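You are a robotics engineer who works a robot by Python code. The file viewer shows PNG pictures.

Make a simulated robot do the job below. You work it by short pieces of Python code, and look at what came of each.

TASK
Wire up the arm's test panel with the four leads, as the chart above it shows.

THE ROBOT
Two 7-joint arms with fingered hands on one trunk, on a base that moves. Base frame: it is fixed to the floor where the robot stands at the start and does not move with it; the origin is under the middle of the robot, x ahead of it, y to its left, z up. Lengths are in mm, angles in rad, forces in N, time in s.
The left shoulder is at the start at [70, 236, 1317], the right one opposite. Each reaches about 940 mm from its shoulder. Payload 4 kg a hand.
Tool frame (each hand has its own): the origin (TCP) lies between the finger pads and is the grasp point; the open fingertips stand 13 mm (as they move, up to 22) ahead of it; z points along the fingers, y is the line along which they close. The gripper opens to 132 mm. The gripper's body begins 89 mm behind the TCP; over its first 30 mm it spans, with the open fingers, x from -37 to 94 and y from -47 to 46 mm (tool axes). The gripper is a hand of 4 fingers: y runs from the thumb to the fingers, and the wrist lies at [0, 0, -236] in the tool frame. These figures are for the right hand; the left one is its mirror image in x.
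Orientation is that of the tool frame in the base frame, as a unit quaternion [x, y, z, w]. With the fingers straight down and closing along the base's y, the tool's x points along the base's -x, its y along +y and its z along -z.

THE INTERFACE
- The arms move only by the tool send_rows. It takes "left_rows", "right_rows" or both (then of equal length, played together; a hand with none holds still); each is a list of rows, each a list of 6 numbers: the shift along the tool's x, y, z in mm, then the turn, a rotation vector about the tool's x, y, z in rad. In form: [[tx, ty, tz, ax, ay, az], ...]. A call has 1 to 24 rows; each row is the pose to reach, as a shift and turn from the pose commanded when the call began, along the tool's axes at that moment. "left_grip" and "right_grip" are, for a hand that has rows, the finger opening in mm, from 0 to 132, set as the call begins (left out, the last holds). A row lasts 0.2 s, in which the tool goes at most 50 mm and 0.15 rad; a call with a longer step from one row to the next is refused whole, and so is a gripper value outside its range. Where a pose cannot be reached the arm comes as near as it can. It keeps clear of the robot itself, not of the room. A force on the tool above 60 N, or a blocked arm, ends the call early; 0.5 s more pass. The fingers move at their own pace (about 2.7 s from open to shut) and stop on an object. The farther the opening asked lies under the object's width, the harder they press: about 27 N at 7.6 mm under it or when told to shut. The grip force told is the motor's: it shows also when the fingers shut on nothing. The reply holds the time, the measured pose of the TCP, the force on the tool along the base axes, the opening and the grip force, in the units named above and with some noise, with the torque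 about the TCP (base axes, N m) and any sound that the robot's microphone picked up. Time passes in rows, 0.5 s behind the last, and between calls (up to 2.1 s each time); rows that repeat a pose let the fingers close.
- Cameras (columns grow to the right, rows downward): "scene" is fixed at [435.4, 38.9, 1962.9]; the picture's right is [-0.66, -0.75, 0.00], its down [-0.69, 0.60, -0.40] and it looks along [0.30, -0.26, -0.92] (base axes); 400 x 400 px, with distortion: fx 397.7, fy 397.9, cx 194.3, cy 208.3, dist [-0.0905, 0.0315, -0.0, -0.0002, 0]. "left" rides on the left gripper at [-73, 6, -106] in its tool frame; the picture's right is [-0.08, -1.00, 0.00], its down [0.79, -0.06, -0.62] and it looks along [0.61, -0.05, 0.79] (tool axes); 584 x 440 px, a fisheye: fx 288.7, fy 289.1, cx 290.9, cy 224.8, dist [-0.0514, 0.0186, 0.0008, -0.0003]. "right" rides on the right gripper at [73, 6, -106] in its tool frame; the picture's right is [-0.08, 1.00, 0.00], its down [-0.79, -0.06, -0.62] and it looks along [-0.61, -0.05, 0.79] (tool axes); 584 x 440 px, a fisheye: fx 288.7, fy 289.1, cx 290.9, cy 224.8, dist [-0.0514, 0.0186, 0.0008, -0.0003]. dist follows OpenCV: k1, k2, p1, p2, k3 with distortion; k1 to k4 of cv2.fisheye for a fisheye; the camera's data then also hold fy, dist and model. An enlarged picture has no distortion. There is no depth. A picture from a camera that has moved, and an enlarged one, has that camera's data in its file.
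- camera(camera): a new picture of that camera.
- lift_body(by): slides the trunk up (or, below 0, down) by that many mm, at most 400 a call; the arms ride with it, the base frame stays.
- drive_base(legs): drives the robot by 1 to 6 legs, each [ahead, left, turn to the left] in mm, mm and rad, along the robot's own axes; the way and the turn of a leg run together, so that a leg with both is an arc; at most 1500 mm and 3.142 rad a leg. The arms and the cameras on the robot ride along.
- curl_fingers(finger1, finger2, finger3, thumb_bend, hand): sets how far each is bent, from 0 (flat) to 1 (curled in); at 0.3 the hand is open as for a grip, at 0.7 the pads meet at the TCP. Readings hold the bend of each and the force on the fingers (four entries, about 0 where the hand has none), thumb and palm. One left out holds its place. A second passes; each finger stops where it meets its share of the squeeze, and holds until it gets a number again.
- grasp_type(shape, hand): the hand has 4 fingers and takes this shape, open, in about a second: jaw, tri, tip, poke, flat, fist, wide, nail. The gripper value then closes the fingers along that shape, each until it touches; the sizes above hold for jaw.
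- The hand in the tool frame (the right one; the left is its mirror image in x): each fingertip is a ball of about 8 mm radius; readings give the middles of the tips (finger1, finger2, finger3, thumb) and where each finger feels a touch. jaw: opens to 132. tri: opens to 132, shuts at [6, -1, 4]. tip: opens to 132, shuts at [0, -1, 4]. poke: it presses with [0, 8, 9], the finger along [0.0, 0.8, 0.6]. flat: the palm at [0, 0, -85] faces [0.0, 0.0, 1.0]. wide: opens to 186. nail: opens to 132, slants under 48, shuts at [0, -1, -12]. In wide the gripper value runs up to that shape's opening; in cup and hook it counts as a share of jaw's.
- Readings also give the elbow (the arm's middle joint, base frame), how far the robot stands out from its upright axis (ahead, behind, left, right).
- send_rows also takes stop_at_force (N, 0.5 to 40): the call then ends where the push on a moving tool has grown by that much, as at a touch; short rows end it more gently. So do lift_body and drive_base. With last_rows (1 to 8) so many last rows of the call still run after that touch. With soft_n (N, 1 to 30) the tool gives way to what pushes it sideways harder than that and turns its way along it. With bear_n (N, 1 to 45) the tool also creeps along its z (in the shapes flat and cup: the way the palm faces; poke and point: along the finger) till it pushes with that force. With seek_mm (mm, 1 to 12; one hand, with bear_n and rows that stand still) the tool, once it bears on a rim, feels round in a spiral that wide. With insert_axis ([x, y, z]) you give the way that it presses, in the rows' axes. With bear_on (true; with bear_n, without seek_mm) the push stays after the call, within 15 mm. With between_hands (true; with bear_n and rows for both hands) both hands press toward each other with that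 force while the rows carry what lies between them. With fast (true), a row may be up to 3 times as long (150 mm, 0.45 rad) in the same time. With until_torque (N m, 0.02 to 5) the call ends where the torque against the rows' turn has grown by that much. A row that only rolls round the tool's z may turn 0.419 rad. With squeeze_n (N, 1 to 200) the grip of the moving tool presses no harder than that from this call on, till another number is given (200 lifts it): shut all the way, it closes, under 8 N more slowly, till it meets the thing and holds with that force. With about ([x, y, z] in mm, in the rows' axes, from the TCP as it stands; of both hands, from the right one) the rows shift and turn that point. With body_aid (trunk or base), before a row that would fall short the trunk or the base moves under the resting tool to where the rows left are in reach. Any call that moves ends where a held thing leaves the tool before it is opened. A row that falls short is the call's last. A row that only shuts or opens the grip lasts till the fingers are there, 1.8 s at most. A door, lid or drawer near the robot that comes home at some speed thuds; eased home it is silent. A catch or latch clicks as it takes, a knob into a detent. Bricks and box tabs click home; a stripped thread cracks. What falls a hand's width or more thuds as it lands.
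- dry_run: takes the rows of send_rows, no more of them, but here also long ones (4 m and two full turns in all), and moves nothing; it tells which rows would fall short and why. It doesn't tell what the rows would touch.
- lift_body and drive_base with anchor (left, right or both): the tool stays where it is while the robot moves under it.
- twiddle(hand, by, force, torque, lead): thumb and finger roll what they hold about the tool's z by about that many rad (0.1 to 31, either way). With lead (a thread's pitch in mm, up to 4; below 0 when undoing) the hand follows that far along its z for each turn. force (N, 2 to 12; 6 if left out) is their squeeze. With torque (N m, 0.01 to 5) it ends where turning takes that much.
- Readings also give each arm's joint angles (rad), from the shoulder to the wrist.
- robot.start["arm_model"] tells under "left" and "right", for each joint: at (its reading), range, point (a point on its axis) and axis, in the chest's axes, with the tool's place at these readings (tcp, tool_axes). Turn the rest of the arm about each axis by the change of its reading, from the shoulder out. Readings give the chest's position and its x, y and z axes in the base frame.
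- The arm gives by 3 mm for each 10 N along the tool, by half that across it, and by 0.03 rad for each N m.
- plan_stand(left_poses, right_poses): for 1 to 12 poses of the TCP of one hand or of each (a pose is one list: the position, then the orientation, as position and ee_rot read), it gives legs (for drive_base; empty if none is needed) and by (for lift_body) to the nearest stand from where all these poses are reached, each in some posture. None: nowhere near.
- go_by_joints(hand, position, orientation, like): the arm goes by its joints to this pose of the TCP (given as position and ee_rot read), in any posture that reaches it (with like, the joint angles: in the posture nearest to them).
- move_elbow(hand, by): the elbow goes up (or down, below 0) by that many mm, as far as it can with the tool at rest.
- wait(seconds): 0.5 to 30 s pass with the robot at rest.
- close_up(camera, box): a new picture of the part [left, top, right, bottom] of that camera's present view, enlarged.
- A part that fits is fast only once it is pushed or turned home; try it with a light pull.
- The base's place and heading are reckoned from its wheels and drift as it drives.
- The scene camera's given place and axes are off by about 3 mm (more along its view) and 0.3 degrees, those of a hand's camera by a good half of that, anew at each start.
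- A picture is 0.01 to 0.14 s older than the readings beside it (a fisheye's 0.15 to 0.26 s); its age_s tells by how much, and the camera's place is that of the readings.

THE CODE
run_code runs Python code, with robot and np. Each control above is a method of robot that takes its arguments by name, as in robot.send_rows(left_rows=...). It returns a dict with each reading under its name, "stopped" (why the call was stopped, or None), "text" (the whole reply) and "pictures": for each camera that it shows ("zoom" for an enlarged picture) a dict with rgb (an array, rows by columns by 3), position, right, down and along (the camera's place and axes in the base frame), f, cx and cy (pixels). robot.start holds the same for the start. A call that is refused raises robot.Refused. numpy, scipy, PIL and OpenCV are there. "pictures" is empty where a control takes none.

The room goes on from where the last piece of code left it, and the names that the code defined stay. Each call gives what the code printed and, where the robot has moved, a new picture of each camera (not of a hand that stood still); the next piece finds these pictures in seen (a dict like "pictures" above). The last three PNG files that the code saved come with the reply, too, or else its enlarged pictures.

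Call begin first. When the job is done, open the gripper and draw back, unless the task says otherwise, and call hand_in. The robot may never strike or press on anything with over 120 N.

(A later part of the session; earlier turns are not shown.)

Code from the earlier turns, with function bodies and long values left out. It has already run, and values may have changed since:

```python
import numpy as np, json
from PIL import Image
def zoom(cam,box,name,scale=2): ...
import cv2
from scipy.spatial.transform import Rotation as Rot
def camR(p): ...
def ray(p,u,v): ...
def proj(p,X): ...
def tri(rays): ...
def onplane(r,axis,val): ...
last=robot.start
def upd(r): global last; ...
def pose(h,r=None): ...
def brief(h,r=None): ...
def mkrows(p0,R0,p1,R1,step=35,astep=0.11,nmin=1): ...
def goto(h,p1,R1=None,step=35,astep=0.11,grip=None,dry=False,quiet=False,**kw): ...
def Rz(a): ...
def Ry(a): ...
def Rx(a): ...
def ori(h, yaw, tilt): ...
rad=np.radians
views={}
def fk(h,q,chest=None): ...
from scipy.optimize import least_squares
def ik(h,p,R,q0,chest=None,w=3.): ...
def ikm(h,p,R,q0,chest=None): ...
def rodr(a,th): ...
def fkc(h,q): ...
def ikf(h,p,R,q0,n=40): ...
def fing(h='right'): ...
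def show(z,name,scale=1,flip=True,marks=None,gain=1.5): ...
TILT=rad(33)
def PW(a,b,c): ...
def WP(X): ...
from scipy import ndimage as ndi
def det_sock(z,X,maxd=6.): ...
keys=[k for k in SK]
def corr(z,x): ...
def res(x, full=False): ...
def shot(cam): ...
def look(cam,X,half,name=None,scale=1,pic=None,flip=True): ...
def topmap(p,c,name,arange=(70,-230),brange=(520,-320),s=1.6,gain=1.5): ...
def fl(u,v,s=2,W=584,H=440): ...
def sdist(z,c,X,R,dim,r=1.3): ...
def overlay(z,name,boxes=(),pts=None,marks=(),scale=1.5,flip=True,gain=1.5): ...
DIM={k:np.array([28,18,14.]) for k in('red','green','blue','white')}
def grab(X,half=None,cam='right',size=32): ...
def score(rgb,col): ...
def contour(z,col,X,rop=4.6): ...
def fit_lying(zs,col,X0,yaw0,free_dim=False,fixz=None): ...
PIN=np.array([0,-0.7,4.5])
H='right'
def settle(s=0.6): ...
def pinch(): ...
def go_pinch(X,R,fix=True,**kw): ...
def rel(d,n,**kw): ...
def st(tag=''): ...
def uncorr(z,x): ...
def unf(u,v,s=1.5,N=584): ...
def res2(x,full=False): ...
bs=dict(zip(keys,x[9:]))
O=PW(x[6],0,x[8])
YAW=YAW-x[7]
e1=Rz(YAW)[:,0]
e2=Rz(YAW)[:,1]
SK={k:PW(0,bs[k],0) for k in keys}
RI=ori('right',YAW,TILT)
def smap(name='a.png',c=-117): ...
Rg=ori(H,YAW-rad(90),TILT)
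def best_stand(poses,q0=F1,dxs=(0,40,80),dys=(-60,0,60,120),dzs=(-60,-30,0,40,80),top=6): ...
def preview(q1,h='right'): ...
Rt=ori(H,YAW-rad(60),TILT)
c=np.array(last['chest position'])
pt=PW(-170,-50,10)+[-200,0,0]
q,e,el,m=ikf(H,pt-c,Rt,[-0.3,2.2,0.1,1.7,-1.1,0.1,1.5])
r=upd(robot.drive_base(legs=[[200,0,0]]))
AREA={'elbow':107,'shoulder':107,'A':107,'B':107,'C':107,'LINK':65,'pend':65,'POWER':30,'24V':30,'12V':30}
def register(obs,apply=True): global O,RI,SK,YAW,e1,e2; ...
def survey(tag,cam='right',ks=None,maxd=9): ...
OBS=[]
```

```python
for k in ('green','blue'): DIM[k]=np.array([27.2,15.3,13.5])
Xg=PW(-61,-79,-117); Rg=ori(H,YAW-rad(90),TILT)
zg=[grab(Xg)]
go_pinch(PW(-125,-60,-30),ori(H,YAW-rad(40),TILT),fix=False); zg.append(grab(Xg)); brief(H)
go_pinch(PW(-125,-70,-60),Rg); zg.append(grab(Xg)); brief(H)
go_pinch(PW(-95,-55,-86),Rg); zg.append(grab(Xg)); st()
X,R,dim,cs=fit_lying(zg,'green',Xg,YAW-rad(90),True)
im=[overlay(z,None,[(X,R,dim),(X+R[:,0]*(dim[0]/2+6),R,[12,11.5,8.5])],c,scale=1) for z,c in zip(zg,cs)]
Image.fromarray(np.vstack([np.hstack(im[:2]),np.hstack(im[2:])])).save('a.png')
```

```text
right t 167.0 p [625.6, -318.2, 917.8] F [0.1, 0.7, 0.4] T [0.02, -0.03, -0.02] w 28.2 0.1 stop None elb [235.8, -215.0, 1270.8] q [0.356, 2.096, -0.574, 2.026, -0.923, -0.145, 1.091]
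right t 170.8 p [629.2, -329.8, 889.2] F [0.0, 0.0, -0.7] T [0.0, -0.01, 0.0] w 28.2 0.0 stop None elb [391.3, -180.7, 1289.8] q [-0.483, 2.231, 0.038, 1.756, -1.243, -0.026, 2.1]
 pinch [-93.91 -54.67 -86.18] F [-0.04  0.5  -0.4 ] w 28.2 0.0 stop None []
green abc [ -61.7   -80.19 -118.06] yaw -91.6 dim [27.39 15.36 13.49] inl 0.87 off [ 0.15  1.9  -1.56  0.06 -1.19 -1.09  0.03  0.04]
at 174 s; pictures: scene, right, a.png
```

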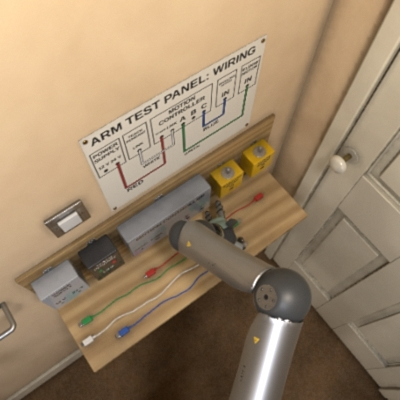

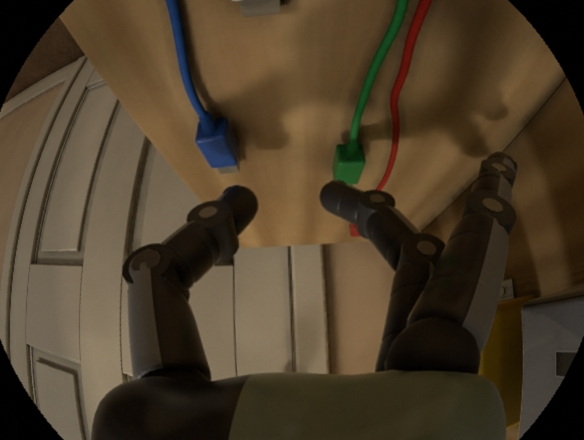

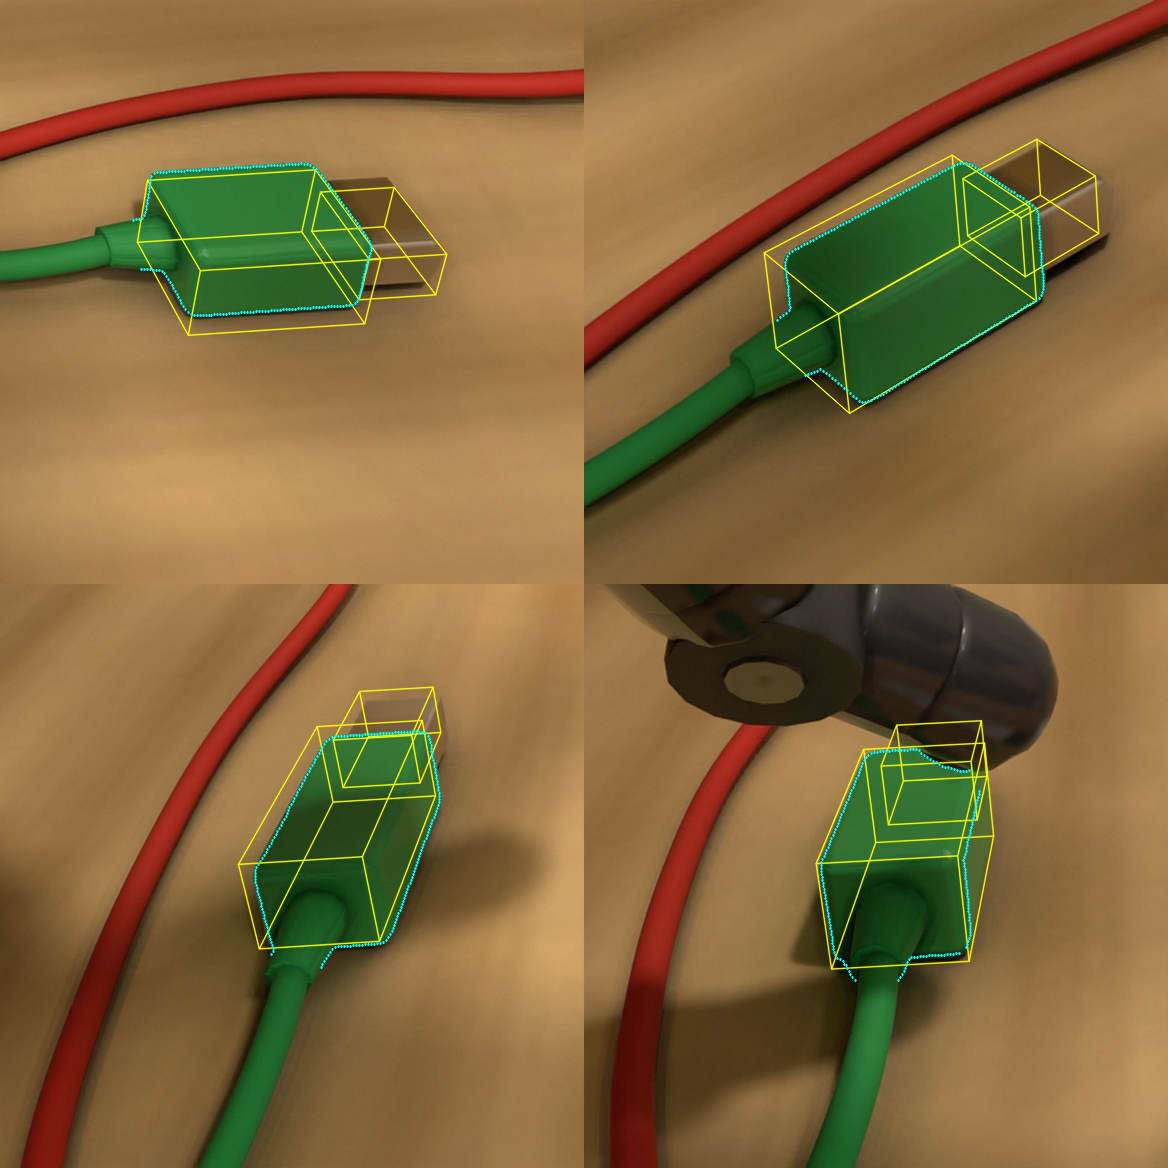

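```python
DIM['green']=DIM['blue']=np.array([27.4,15.4,13.5])
Rg=ori(H,YAW-rad(91.5),TILT); yg=YAW-rad(91.5)
go_pinch(PW(-92,-42,-101),Rg); st()
go_pinch(PW(-62,-42,-102),Rg,step=5,stop_at_force=4); st(); fing()
z=grab(X); Xg,R,dim,cs=fit_lying([z],'green',X,yg)
overlay(z,'a.png',[(Xg,R,dim)],cs[0],marks=[pinch()]);
```

```text
pinch [ -91.8   -42.22 -102.08] F [ 0.95 -0.62  0.  ] w 28.2 0.0 stop None []
 pinch [ -62.3   -41.58 -101.79] F [ 0.33 -0.37 -0.7 ] w 28.2 0.0 stop None []
tip bend [0.03, 0.61, 0.03, 0.61] tips [[23.3, 99.5, -9.6], [-0.7, 22.5, 5.8], [-23.0, 100.1, -10.0], [0.0, -23.8, 4.3]] ff [0.0, 0.1, 0.0, 0.0, 0.0, 0.0] w 28.2 0.0
green abc [ -61.02  -79.38 -118.23] yaw -91.7 dim [27.4 15.4 13.5] inl 0.93 off [ 0. -0.]
at 179 s; pictures: scene, right, a.png
```

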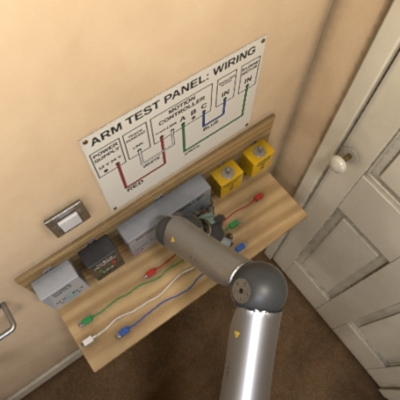

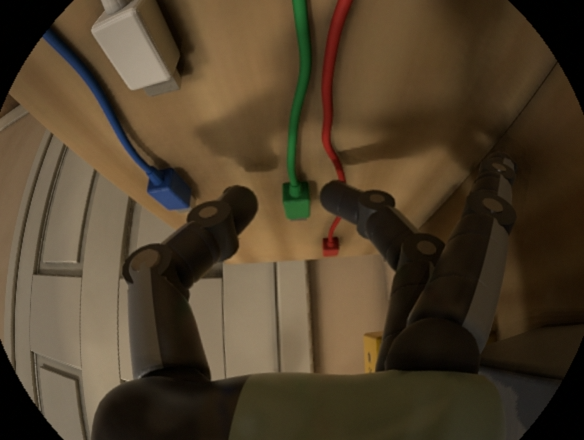

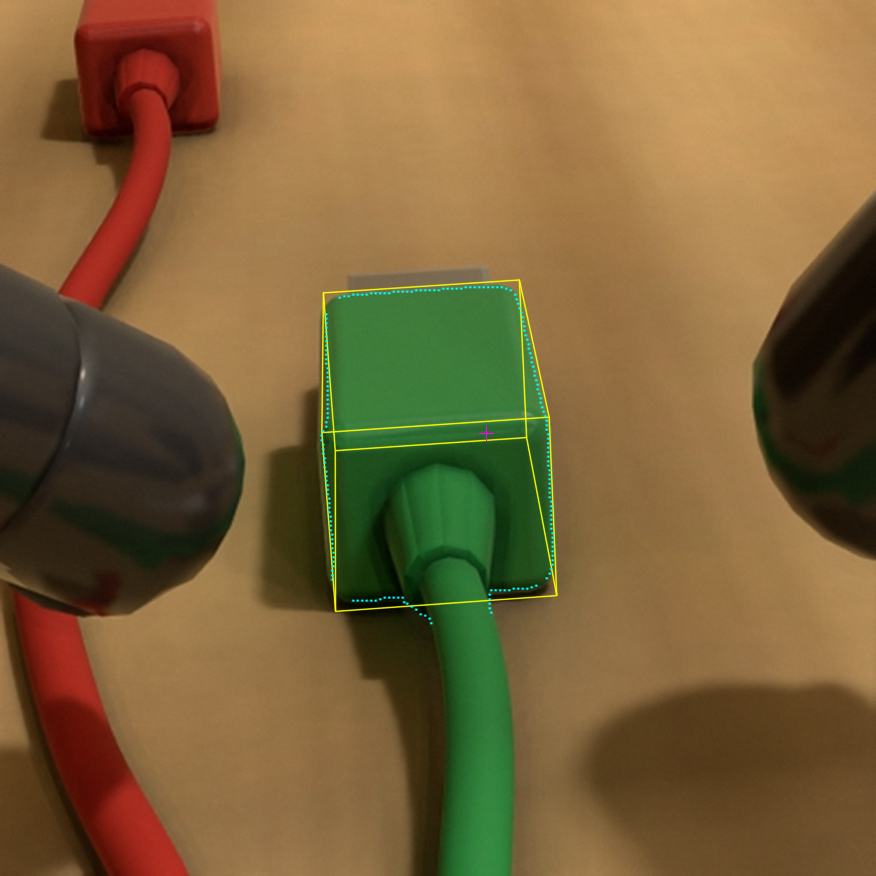

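```python
ax=R[:,0]
go_pinch(Xg-5.3*ax+[0,0,10],Rg,step=6,grip=24); st()
z=grab(Xg); Xg,R,dim,cs=fit_lying([z],'green',Xg,yg); ax=R[:,0]; print('pinch in plug',R.T@(pinch()-Xg))
d=Xg-5.3*ax-pinch(); d[2]=-3; rel(d,3); st()
r=rel([0,0,-7],14,stop_at_force=3.0); st('touch'); settle(); st(); fing(); print(last.get('right_touch'),last['right_mean force'])
z=grab(Xg); Xg,R,dim,cs=fit_lying([z],'green',Xg,yg); print('pinch in plug',R.T@(pinch()-Xg))
overlay(z,'a.png',[(Xg,R,dim)],cs[0],marks=[pinch()]);
```

```text
pinch [ -61.49  -73.41 -107.49] F [ 0.19  0.12 -0.4 ] w 23.8 0.1 stop None []
green abc [ -62.06  -79.36 -118.49] yaw -91.8 dim [27.4 15.4 13.5] inl 0.91 off [-0. -0.]
pinch in plug [-5.79  0.71 11.09]
 pinch [ -61.73  -73.03 -109.29] F [0.39 0.13 0.2 ] w 23.8 0.0 stop None []
touch pinch [ -62.24  -72.87 -114.29] F [ 0.22 -0.18  0.1 ] w 23.7 0.0 stop stopped in row 12 (right hand): the force on the tool changed by as much as was asked; the commanded pose now lies on the row's line, as far along as the tool got []
 pinch [ -62.24  -72.87 -114.29] F [0.5  1.25 0.3 ] w 23.7 0.0 stop None []
tip bend [0.01, 0.63, 0.01, 0.63] tips [[23.6, 101.1, -11.5], [0.5, 19.5, 5.3], [-23.6, 102.4, -12.5], [0.0, -22.2, 3.5]] ff [0.1, 0.0, 0.1, 0.0, 0.7, 0.0] w 23.7 0.0
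[None, None, None, [5.8, -23.6, 14.7]] [0.14, -0.34, 0.68]
green abc [ -62.18  -78.61 -118.27] yaw -91.8 dim [27.4 15.4 13.5] inl 0.88 off [-0. -0.]
pinch in plug [-5.73 -0.25  3.98]
at 187 s; pictures: scene, right, a.png
```

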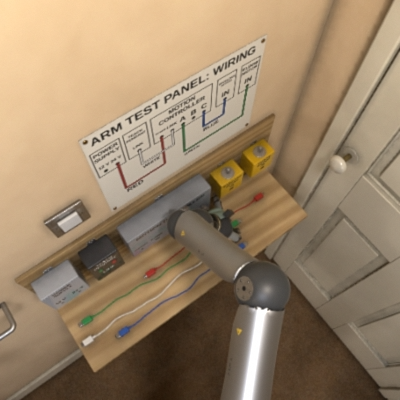

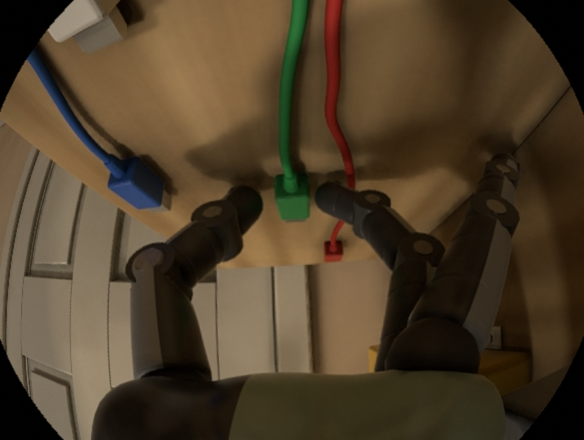

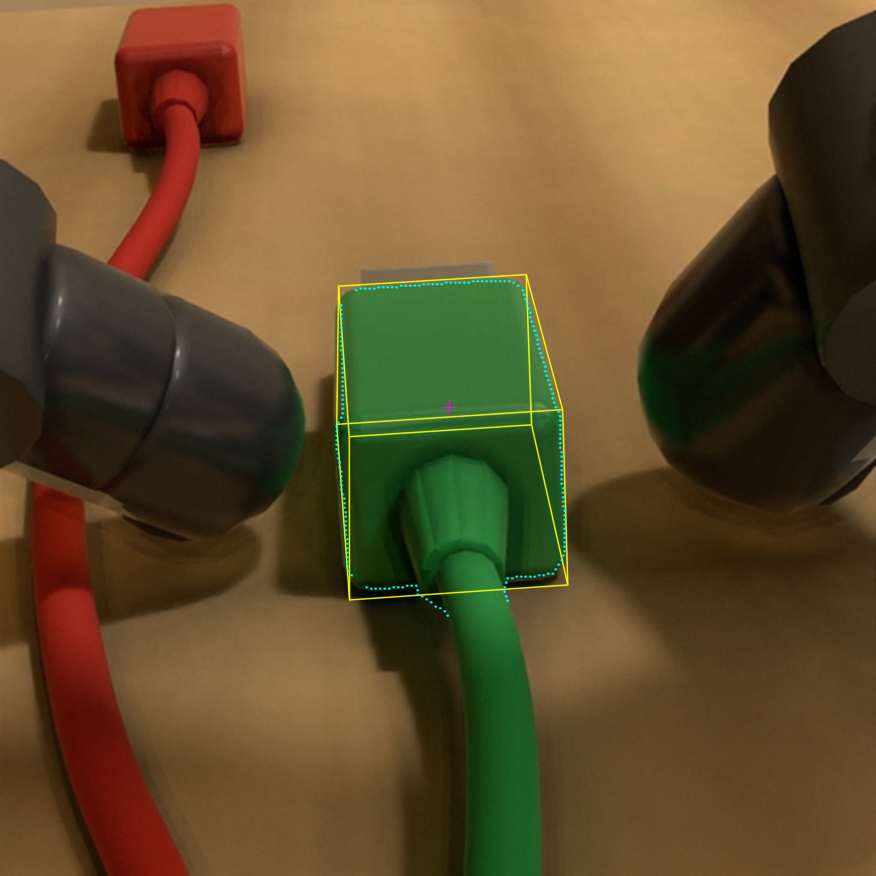

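```python
r=upd(robot.curl_fingers(finger1=0,finger2=0.85,finger3=0,thumb_bend=0.85,hand='right')); fing(); settle(1); fing(); st(); print(last.get('right_touch'))
z0=grab(Xg)
rel([0,0,10],5); z=grab(pinch()); st('lift'); fing(); print(last.get('right_touch'))
Image.fromarray(np.hstack([overlay(q,None,scale=1.2) for q in (z0,z)])).save('a.png')
```

```text
fingers bend [0.0, 0.69, 0.0, 0.67] tips [[22.9, 104.3, -13.9], [1.0, 12.3, 3.4], [-23.1, 101.9, -12.5], [0.7, -16.1, 3.9]] ff [0.0, 11.3, 0.0, 0.0, 13.0, 0.0] w 108.3 12.5
fingers bend [0.0, 0.69, 0.0, 0.67] tips [[23.4, 104.4, -12.8], [1.0, 12.3, 3.4], [-23.1, 101.9, -12.5], [0.7, -16.1, 3.9]] ff [0.1, 11.4, 0.0, 0.1, 13.6, 0.0] w 108.2 12.4
 pinch [ -62.55  -72.8  -113.79] F [-0.73  0.34  1.9 ] w 108.2 12.4 stop None []
[None, [0.0, 7.0, 2.9], None, [1.2, -12.2, 4.9]]
lift pinch [ -61.25  -75.2  -103.89] F [ 0.19  0.12 -0.3 ] w 108.1 11.3 stop None []
fingers bend [0.0, 0.69, 0.0, 0.67] tips [[23.4, 104.4, -12.8], [1.0, 12.3, 3.4], [-23.1, 101.9, -12.5], [0.7, -16.1, 3.9]] ff [0.1, 11.9, 0.1, 0.0, 12.0, 0.0] w 108.1 11.3
[None, [0.6, 6.7, 2.7], None, [0.2, -9.2, 4.7]]
at 191 s; pictures: scene, right, a.png
```

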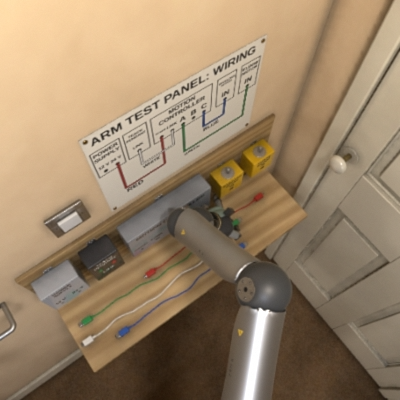

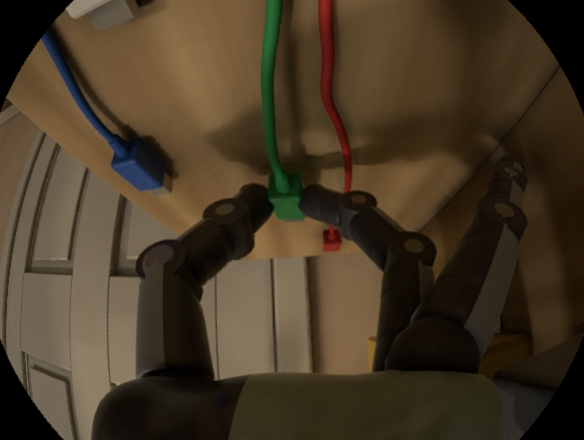

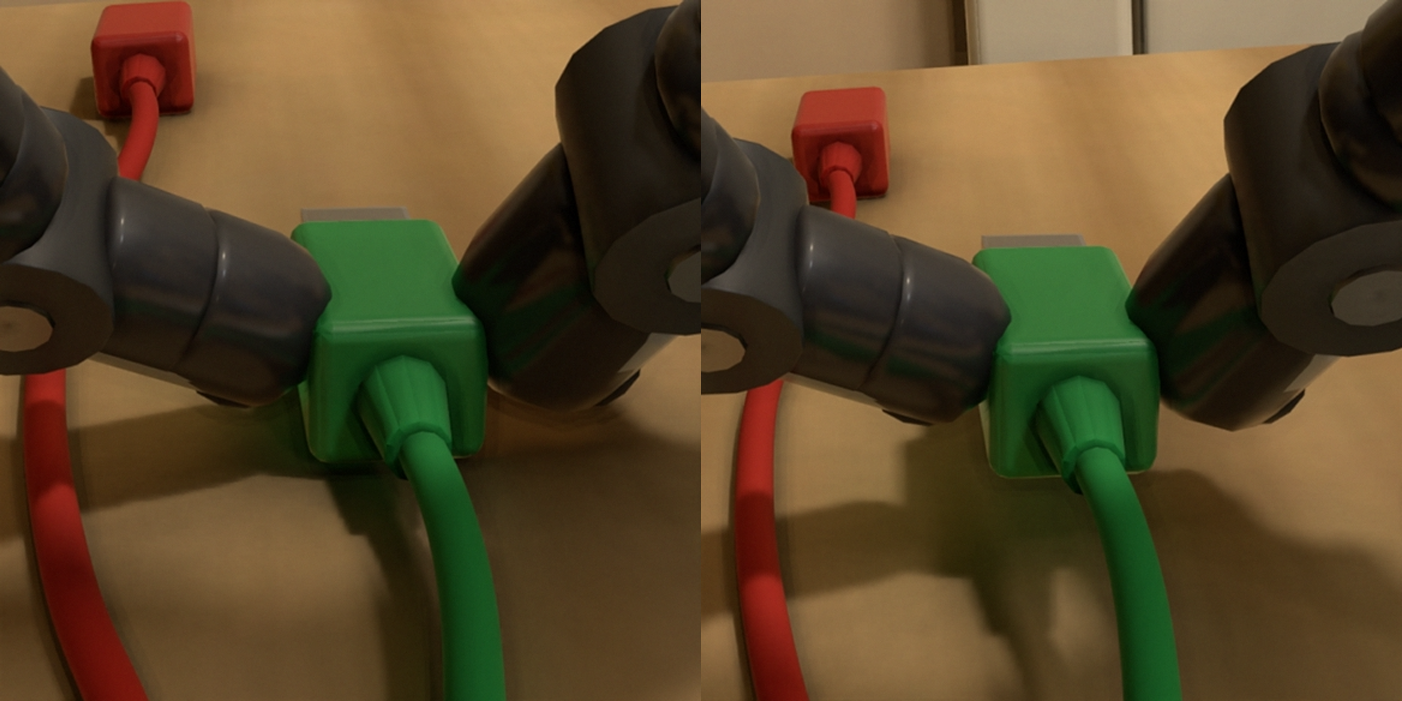

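```python
def via(pts,step=8,astep=0.05):
    for a,b,c,y in pts:
        r=go_pinch(PW(a,b,c),ori(H,YAW+rad(y),TILT),fix=False,step=step,astep=astep)
        st(str((a,b,c,y)))
        e=np.linalg.norm(pinch()-PW(a,b,c))
        if r['stopped'] or e>8: print('SHORT',e); brief(H); return False
    return True
via([(-95,-130,-98,-90),(-108,-160,-70,-70),(-102,-200,-30,-30),(-70,-222,0,0)])
brief(H); fing()
z=grab(pinch()); overlay(z,'a.png',marks=[pinch(),SK['elbow']]); smap('b.png');
```

```text
(-95, -130, -98, -90) pinch [ -96.56 -130.44  -97.48] F [ 0.42  1.04 -0.4 ] w 108.1 11.9 stop None []
(-108, -160, -70, -70) pinch [-107.64 -159.32  -70.38] F [ 0.25  0.62 -0.3 ] w 108.0 12.0 stop None []
(-102, -200, -30, -30) pinch [-100.45 -199.97  -30.5 ] F [-0.04  0.5   0.3 ] w 108.0 11.8 stop None []
(-70, -222, 0, 0) pinch [ -71.99 -221.03    1.64] F [-0.93  1.53 -0.4 ] w 108.0 11.6 stop None []
right t 202.2 p [665.0, -485.8, 950.8] F [-0.8, 1.6, -0.4] T [-0.01, 0.0, 0.02] w 108.0 11.6 stop None elb [305.2, -222.5, 1257.8] q [-0.099, 2.058, -0.604, 1.122, -0.311, 0.763, 0.244]
fingers bend [0.0, 0.69, 0.0, 0.67] tips [[23.4, 104.4, -12.8], [1.0, 12.3, 3.4], [-23.1, 101.9, -12.5], [0.7, -16.1, 3.9]] ff [0.0, 12.0, 0.0, 0.0, 12.0, 0.1] w 108.0 11.6
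at 203 s; pictures: scene, right, a.png, b.png
```

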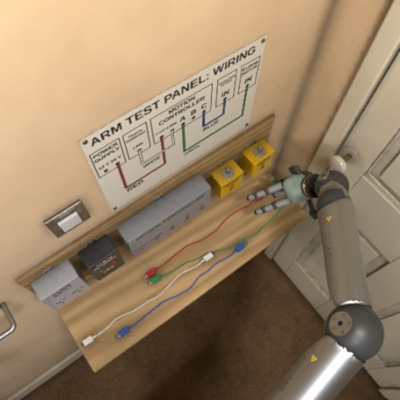

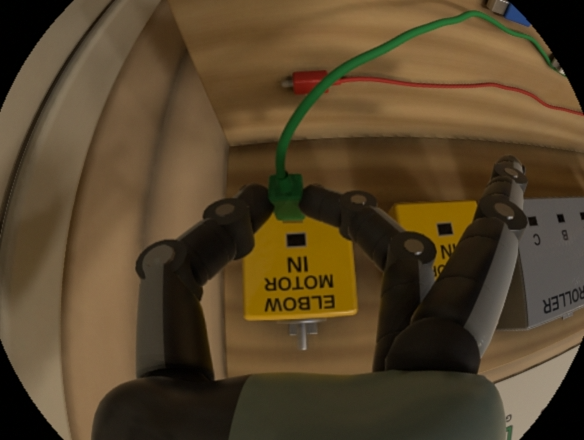

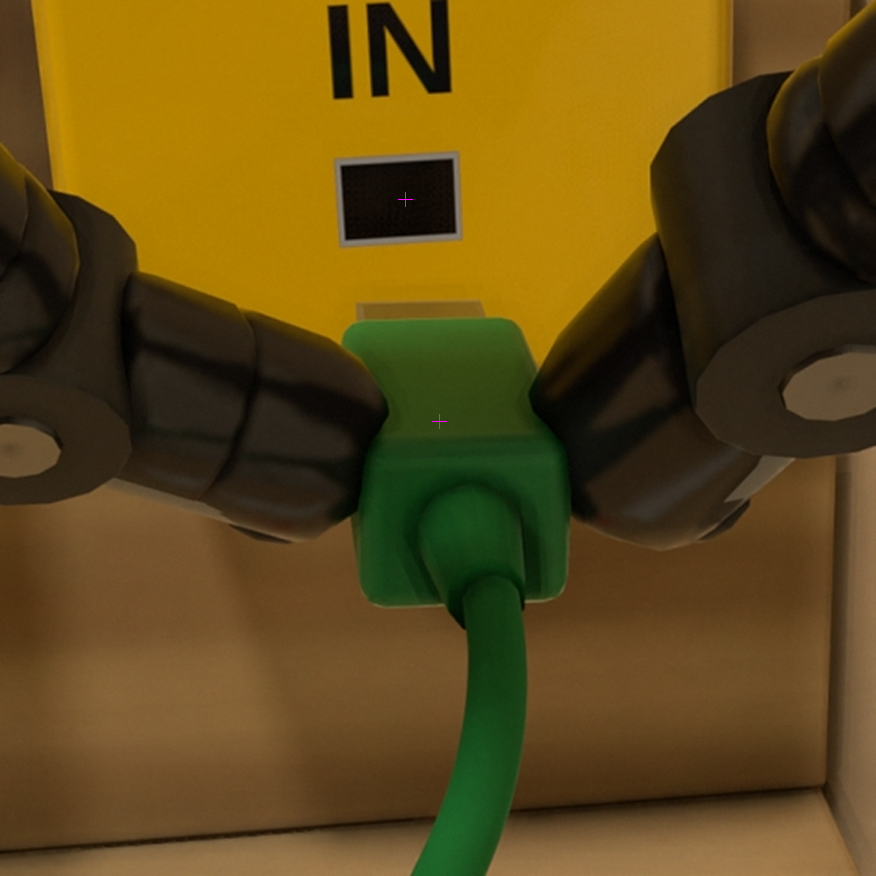

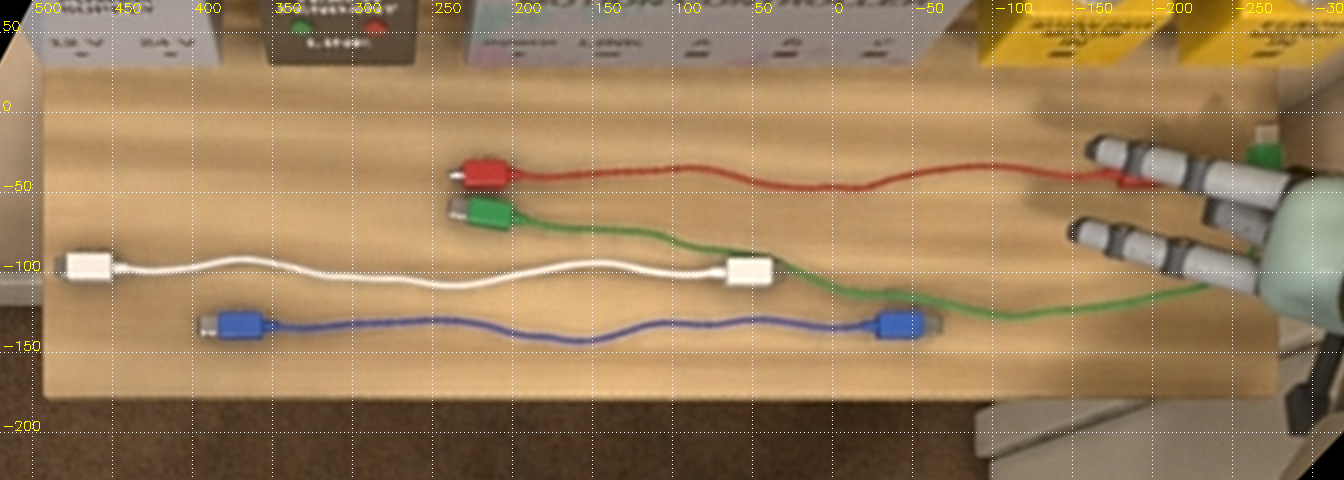

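```python
def hand_contour(z,col,X):
    c=contour(z,col,X,5.3)
    # drop points whose outside neighbour is a dark finger
    m=ndi.binary_fill_holes(score(z['rgb'],col)>0).astype(np.float32); g=cv2.GaussianBlur(m,(0,0),3)
    gy,gx=np.gradient(g); ci=c.astype(int); n=-np.c_[gx[ci[:,1],ci[:,0]],gy[ci[:,1],ci[:,0]]]; n/=np.linalg.norm(n,axis=1)[:,None]+1e-9
    o=np.clip((c+6*n).round().astype(int),0,m.shape[0]-1); v=cv2.GaussianBlur(z['rgb'],(0,0),1.5)[o[:,1],o[:,0]].astype(float)
    return c,v
def fit_hand(z,col,Xt0,Rt0,keep=None,pts=(),dark=48,c=None):
    # Xt0,Rt0: prior pose of the plug in the tool frame ; returns same
    p,R=tool_of(z)
    if c is None:
        c,v=hand_contour(z,col,p+R@Xt0); c=c[v.max(1)>dark]
    def unp(x): return Xt0+Rt0@x[:3],Rt0@Rot.from_rotvec(x[3:6]/15).as_matrix()
    def f(x):
        Xt,Rt=unp(x); X=p+R@Xt; RR=R@Rt; ppm=z['f']/((X-z['position'])@z['along'])
        out=[sdist(z,c,X,RR,DIM[col]) if len(c) else np.zeros(0),np.repeat(x[:1],4)*0.1,x[1:]*0.03]
        for q,uv in pts: out.append(np.repeat((proj(z,X+RR@np.array(q))-uv)/ppm,8))
        return np.concatenate(out)
    x=np.zeros(6); bd=np.r_[6,6,6,5,5,5.]
    for fs in (1.,0.3,0.15): x=least_squares(f,x,loss='cauchy',f_scale=fs,bounds=(-bd,bd),max_nfev=50).x
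    Xt,Rt=unp(x); rr=f(x)[:len(c)]
    print('in hand: d',x[:3],'roll/pitch/yaw',np.degrees(x[3:]/15),'inl',np.mean(abs(rr)<.2).round(2),len(c))
    return Xt,Rt,c
# camera pose in tool frame (nominal + calibration), so that tool pose follows from each picture
p,R=pose(H); zz=shot('right'); p,R=pose(H)
CT_p=np.array([73,6,-106.]); 
accp=[];accR=[]
for i in range(4):
    r=upd(robot.wait(seconds=0.5)); zz=shot('right'); p,R=pose(H); accp.append(R.T@(zz['position']-p)); accR.append(Rot.from_matrix(R.T@camR(zz)).as_rotvec())
print(np.array(accp),np.array(accR)*100)
CT_p=np.mean(accp,0); CT_R=Rot.from_rotvec(np.mean(accR,0)).as_matrix()
def tool_of(z):
    R=camR(z)@CT_R.T; return z['position']-R@CT_p,R
RT0=ori(H,0,TILT).T
XT0=PIN+RT0@np.array([5.7,0,-4.])
z=grab(pinch()+15*e1,size=26)
Xt,Rt,c=fit_hand(z,'green',XT0,RT0)
TIP={'green':np.array([12,11.5,8.5]),'blue':np.array([12,11.5,8.5])}
def boxes(z,col,Xt,Rt):
    p,R=tool_of(z); X=p+R@Xt; RR=R@Rt
    return [(X,RR,DIM[col]),(X+RR[:,0]*(DIM[col][0]+TIP[col][0])/2,RR,TIP[col])]
overlay(z,'a.png',boxes(z,'green',Xt,Rt),c,scale=2)
b=det_sock(z,SK['elbow']); Xs=None
def onface(z,uv,a=0):
    o,d=ray(z,*uv); return o+d*((O-o)@e1+a)/(d@e1)
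pts=np.argwhere(b[3])[:,::-1]; W=np.array([WP(onface(z,q)) for q in pts[::3]]); print(W.min(0),W.max(0),W.mean(0),W.std(0)*np.sqrt(12))
```

```text
[[  75.14    5.44 -107.29]
 [  75.19    5.44 -107.2 ]
 [  75.19    5.44 -107.2 ]
 [  75.14    5.44 -107.29]] [[-50.85 -54.65 157.99]
 [-50.86 -54.65 157.99]
 [-50.86 -54.65 157.99]
 [-50.85 -54.65 158.  ]]
in hand: d [-0.3  -0.87 -0.01] roll/pitch/yaw [ 2.64 -6.42  2.27] inl 0.8 89
[  -0.   -228.06   -4.77] [   0.   -214.82    4.5 ] [  -0.  -221.4   -0.1] [ 0.   13.23  9.28]
at 205 s; pictures: scene, a.png
```

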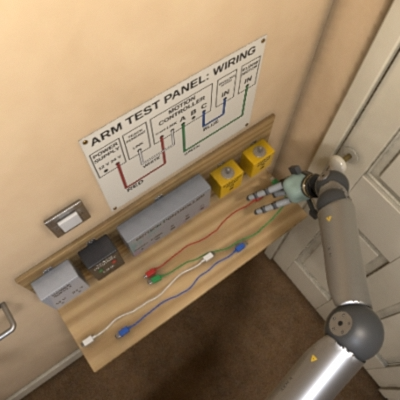

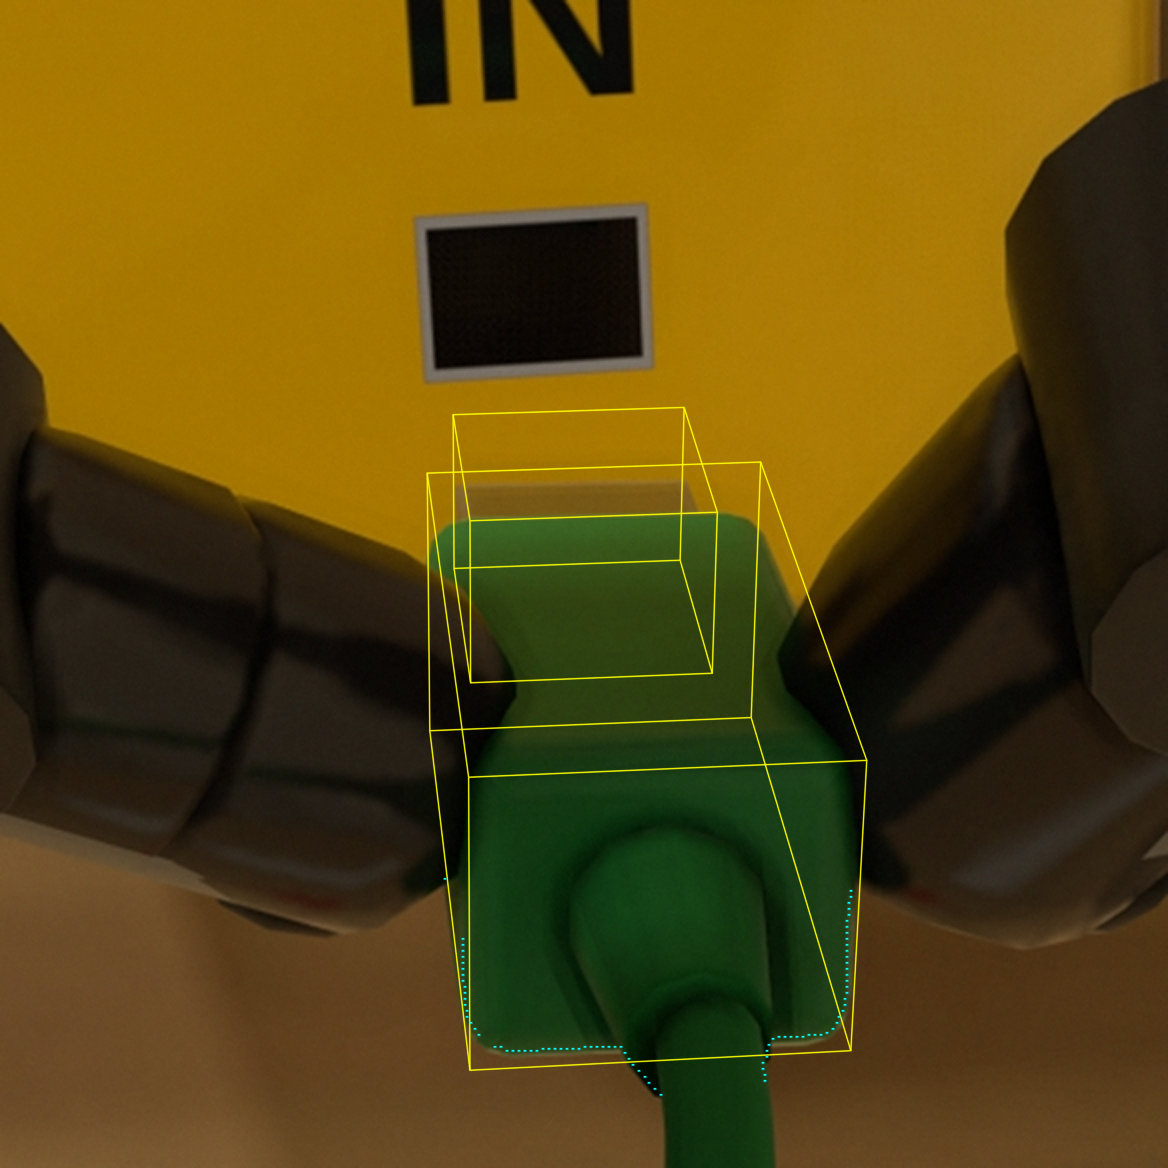

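```python
def score(rgb,col):
    a=cv2.GaussianBlur(rgb.astype(np.float32),(0,0),1.0); R,G,B=a[...,0],a[...,1],a[...,2]; s=R+G+B+6
    if col=='red': return (R-2.2*G-3)/s
    if col=='green': return (G-1.02*R-3)/s
    if col=='blue': return (B-1.02*R-5)/s
    if col=='white': return np.minimum((B-0.56*R)/s,(s-95)/600)
Xt,Rt,c=fit_hand(z,'green',XT0,RT0,dark=42)
overlay(z,'a.png',boxes(z,'green',Xt,Rt),c,scale=2)
# tip size from the shelf views, each with its own body fit
ims=[]
for q in zg[:2]:
    X_,R_,d_,cs=fit_lying([q],'green',Xg,yg)
    ims.append(overlay(q,None,[(X_,R_,d_),(X_+R_[:,0]*(d_[0]/2+5.25),R_,[10.5,12,8.3]),(X_+R_[:,0]*(d_[0]/2+6),R_,[12,9,5.3])],None,scale=2.4,gain=2)[350:1050,500:1300])
Image.fromarray(np.hstack(ims)).save('b.png')
```

```text
in hand: d [-0.25 -0.71 -1.04] roll/pitch/yaw [ 3.47 -0.58  3.44] inl 0.82 154
green abc [ -62.35  -79.07 -114.53] yaw -91.6 dim [27.4 15.4 13.5] inl 0.93 off [-0.  0.]
green abc [ -63.55  -80.84 -117.36] yaw -91.3 dim [27.4 15.4 13.5] inl 0.95 off [-0.  0.]
at 205 s; pictures: a.png, b.png
```

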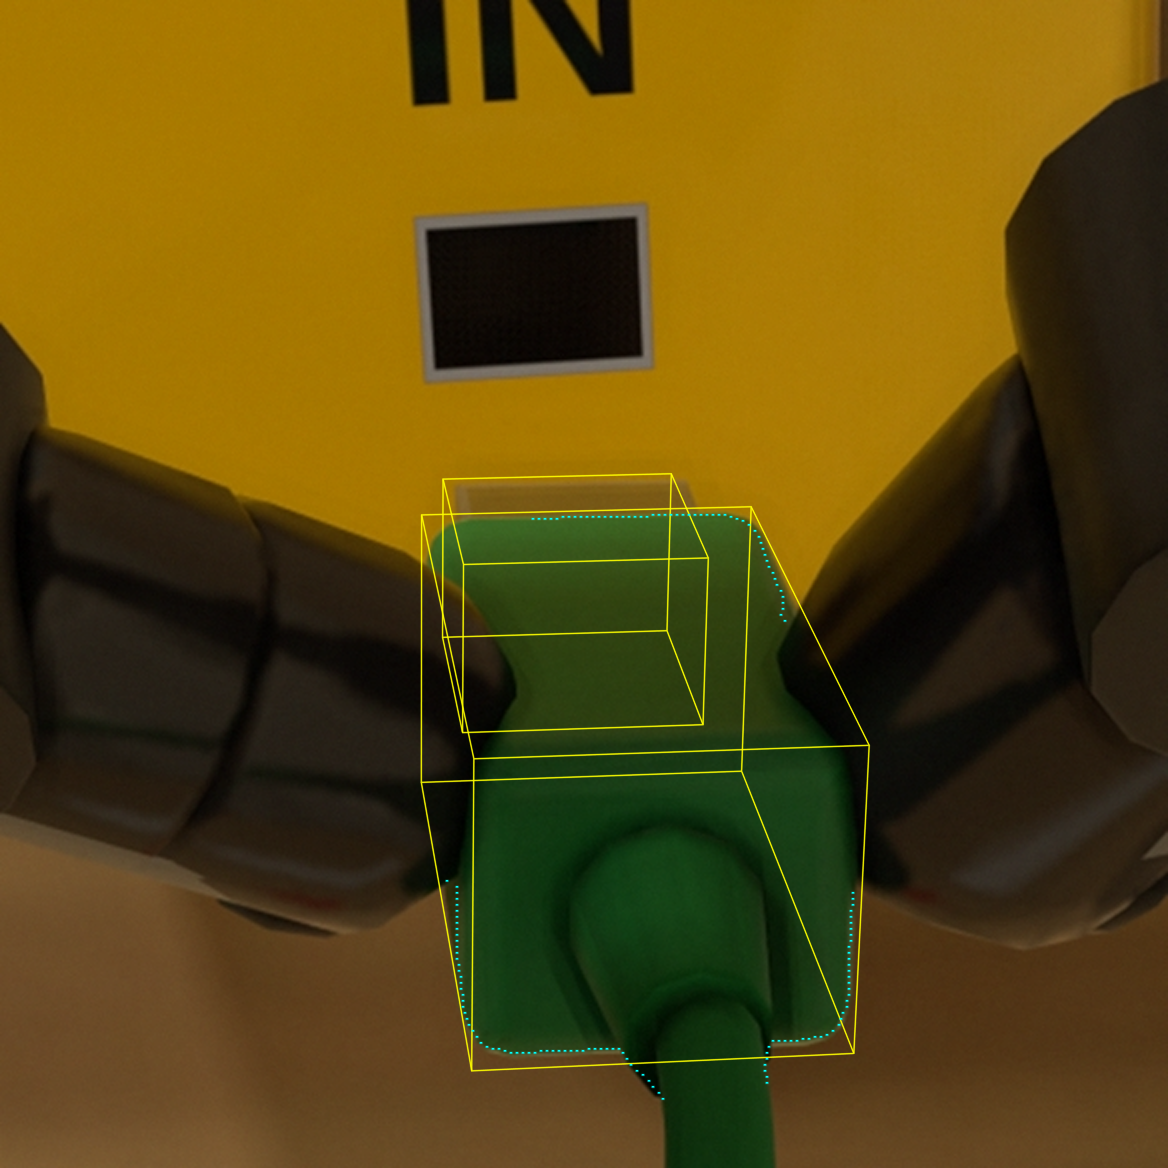

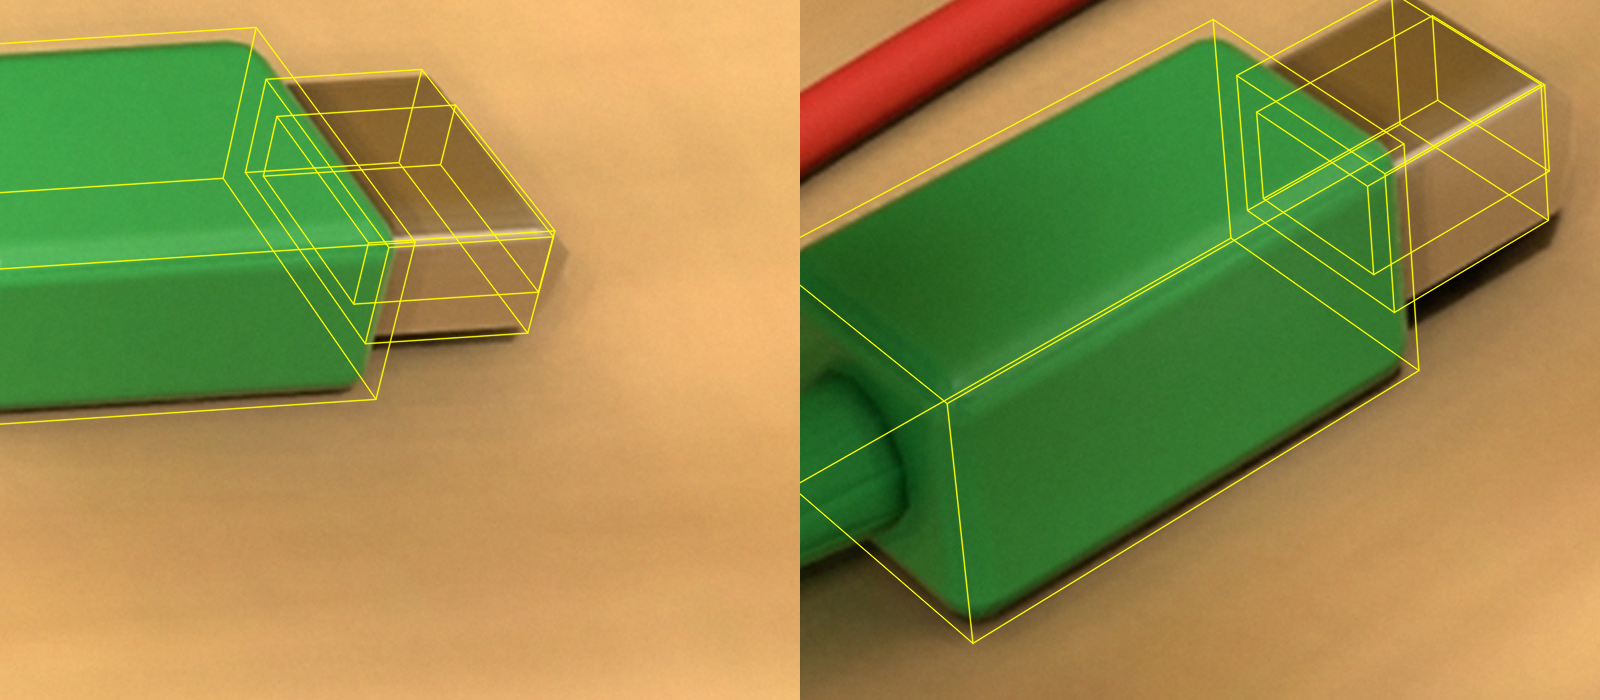

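```python
TIP={'green':np.array([10.5,12,8.]),'blue':np.array([10.5,12,8.])}; NOSE={'green':12.6,'blue':12.6}
def tippts(col,l,r,s=2):
    x=DIM[col][0]/2+TIP[col][0]
    return [((x,TIP[col][1]/2,TIP[col][2]/2),unf(*l,s)),((x,-TIP[col][1]/2,TIP[col][2]/2),unf(*r,s))]
Xt,Rt,c=fit_hand(z,'green',XT0,RT0,dark=42,pts=tippts('green',(453,485),(690,482)))
def nose(col,z=None):
    p,R=tool_of(z) if z is not None else pose(H)
    return p+R@(Xt+Rt[:,0]*(DIM[col][0]/2+NOSE[col])),R@Rt
def go_nose(col,X,Rp=None,**kw):
    Rp=Rz(YAW) if Rp is None else Rp
    R=Rp@Rt.T; p=X-R@(Xt+Rt[:,0]*(DIM[col][0]/2+NOSE[col]))
    return go_pinch(p+R@PIN,R,**kw)
def gap(col,k,z,S=None):
    b=det_sock(z,SK[k]); S=onface(z,b[1]) if S is None else S
    N,Rp=nose(col,z); print('socket seen',WP(S),'area',round(b[2]) if b else None,'nose-socket',WP(N)-WP(S),'rpy',np.degrees(Rot.from_matrix(Rz(YAW).T@Rp).as_rotvec()))
    return S
S_=gap('green','elbow',z)
go_nose('green',S_-22*e1,step=8); st()
z=grab(pinch()+18*e1,size=26); S_=gap('green','elbow',z)
overlay(z,'a.png',boxes(z,'green',Xt,Rt),scale=2);
```

```text
in hand: d [ 0.97 -0.95 -1.61] roll/pitch/yaw [ 3.93 -1.62  2.78] inl 0.71 154
socket seen [  -0.   -221.42   -0.09] area 118 nose-socket [-38.55   0.5   -2.71] rpy [ 4.09 -1.9   2.54]
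 pinch [ -56.13 -220.19    6.  ] F [-0.1  -0.01 -0.4 ] w 108.0 11.7 stop None []
socket seen [  -0.   -223.26    0.42] area 111 nose-socket [-23.73   0.76   1.24] rpy [-0.12  0.06 -0.2 ]
at 208 s; pictures: scene, right, a.png
```

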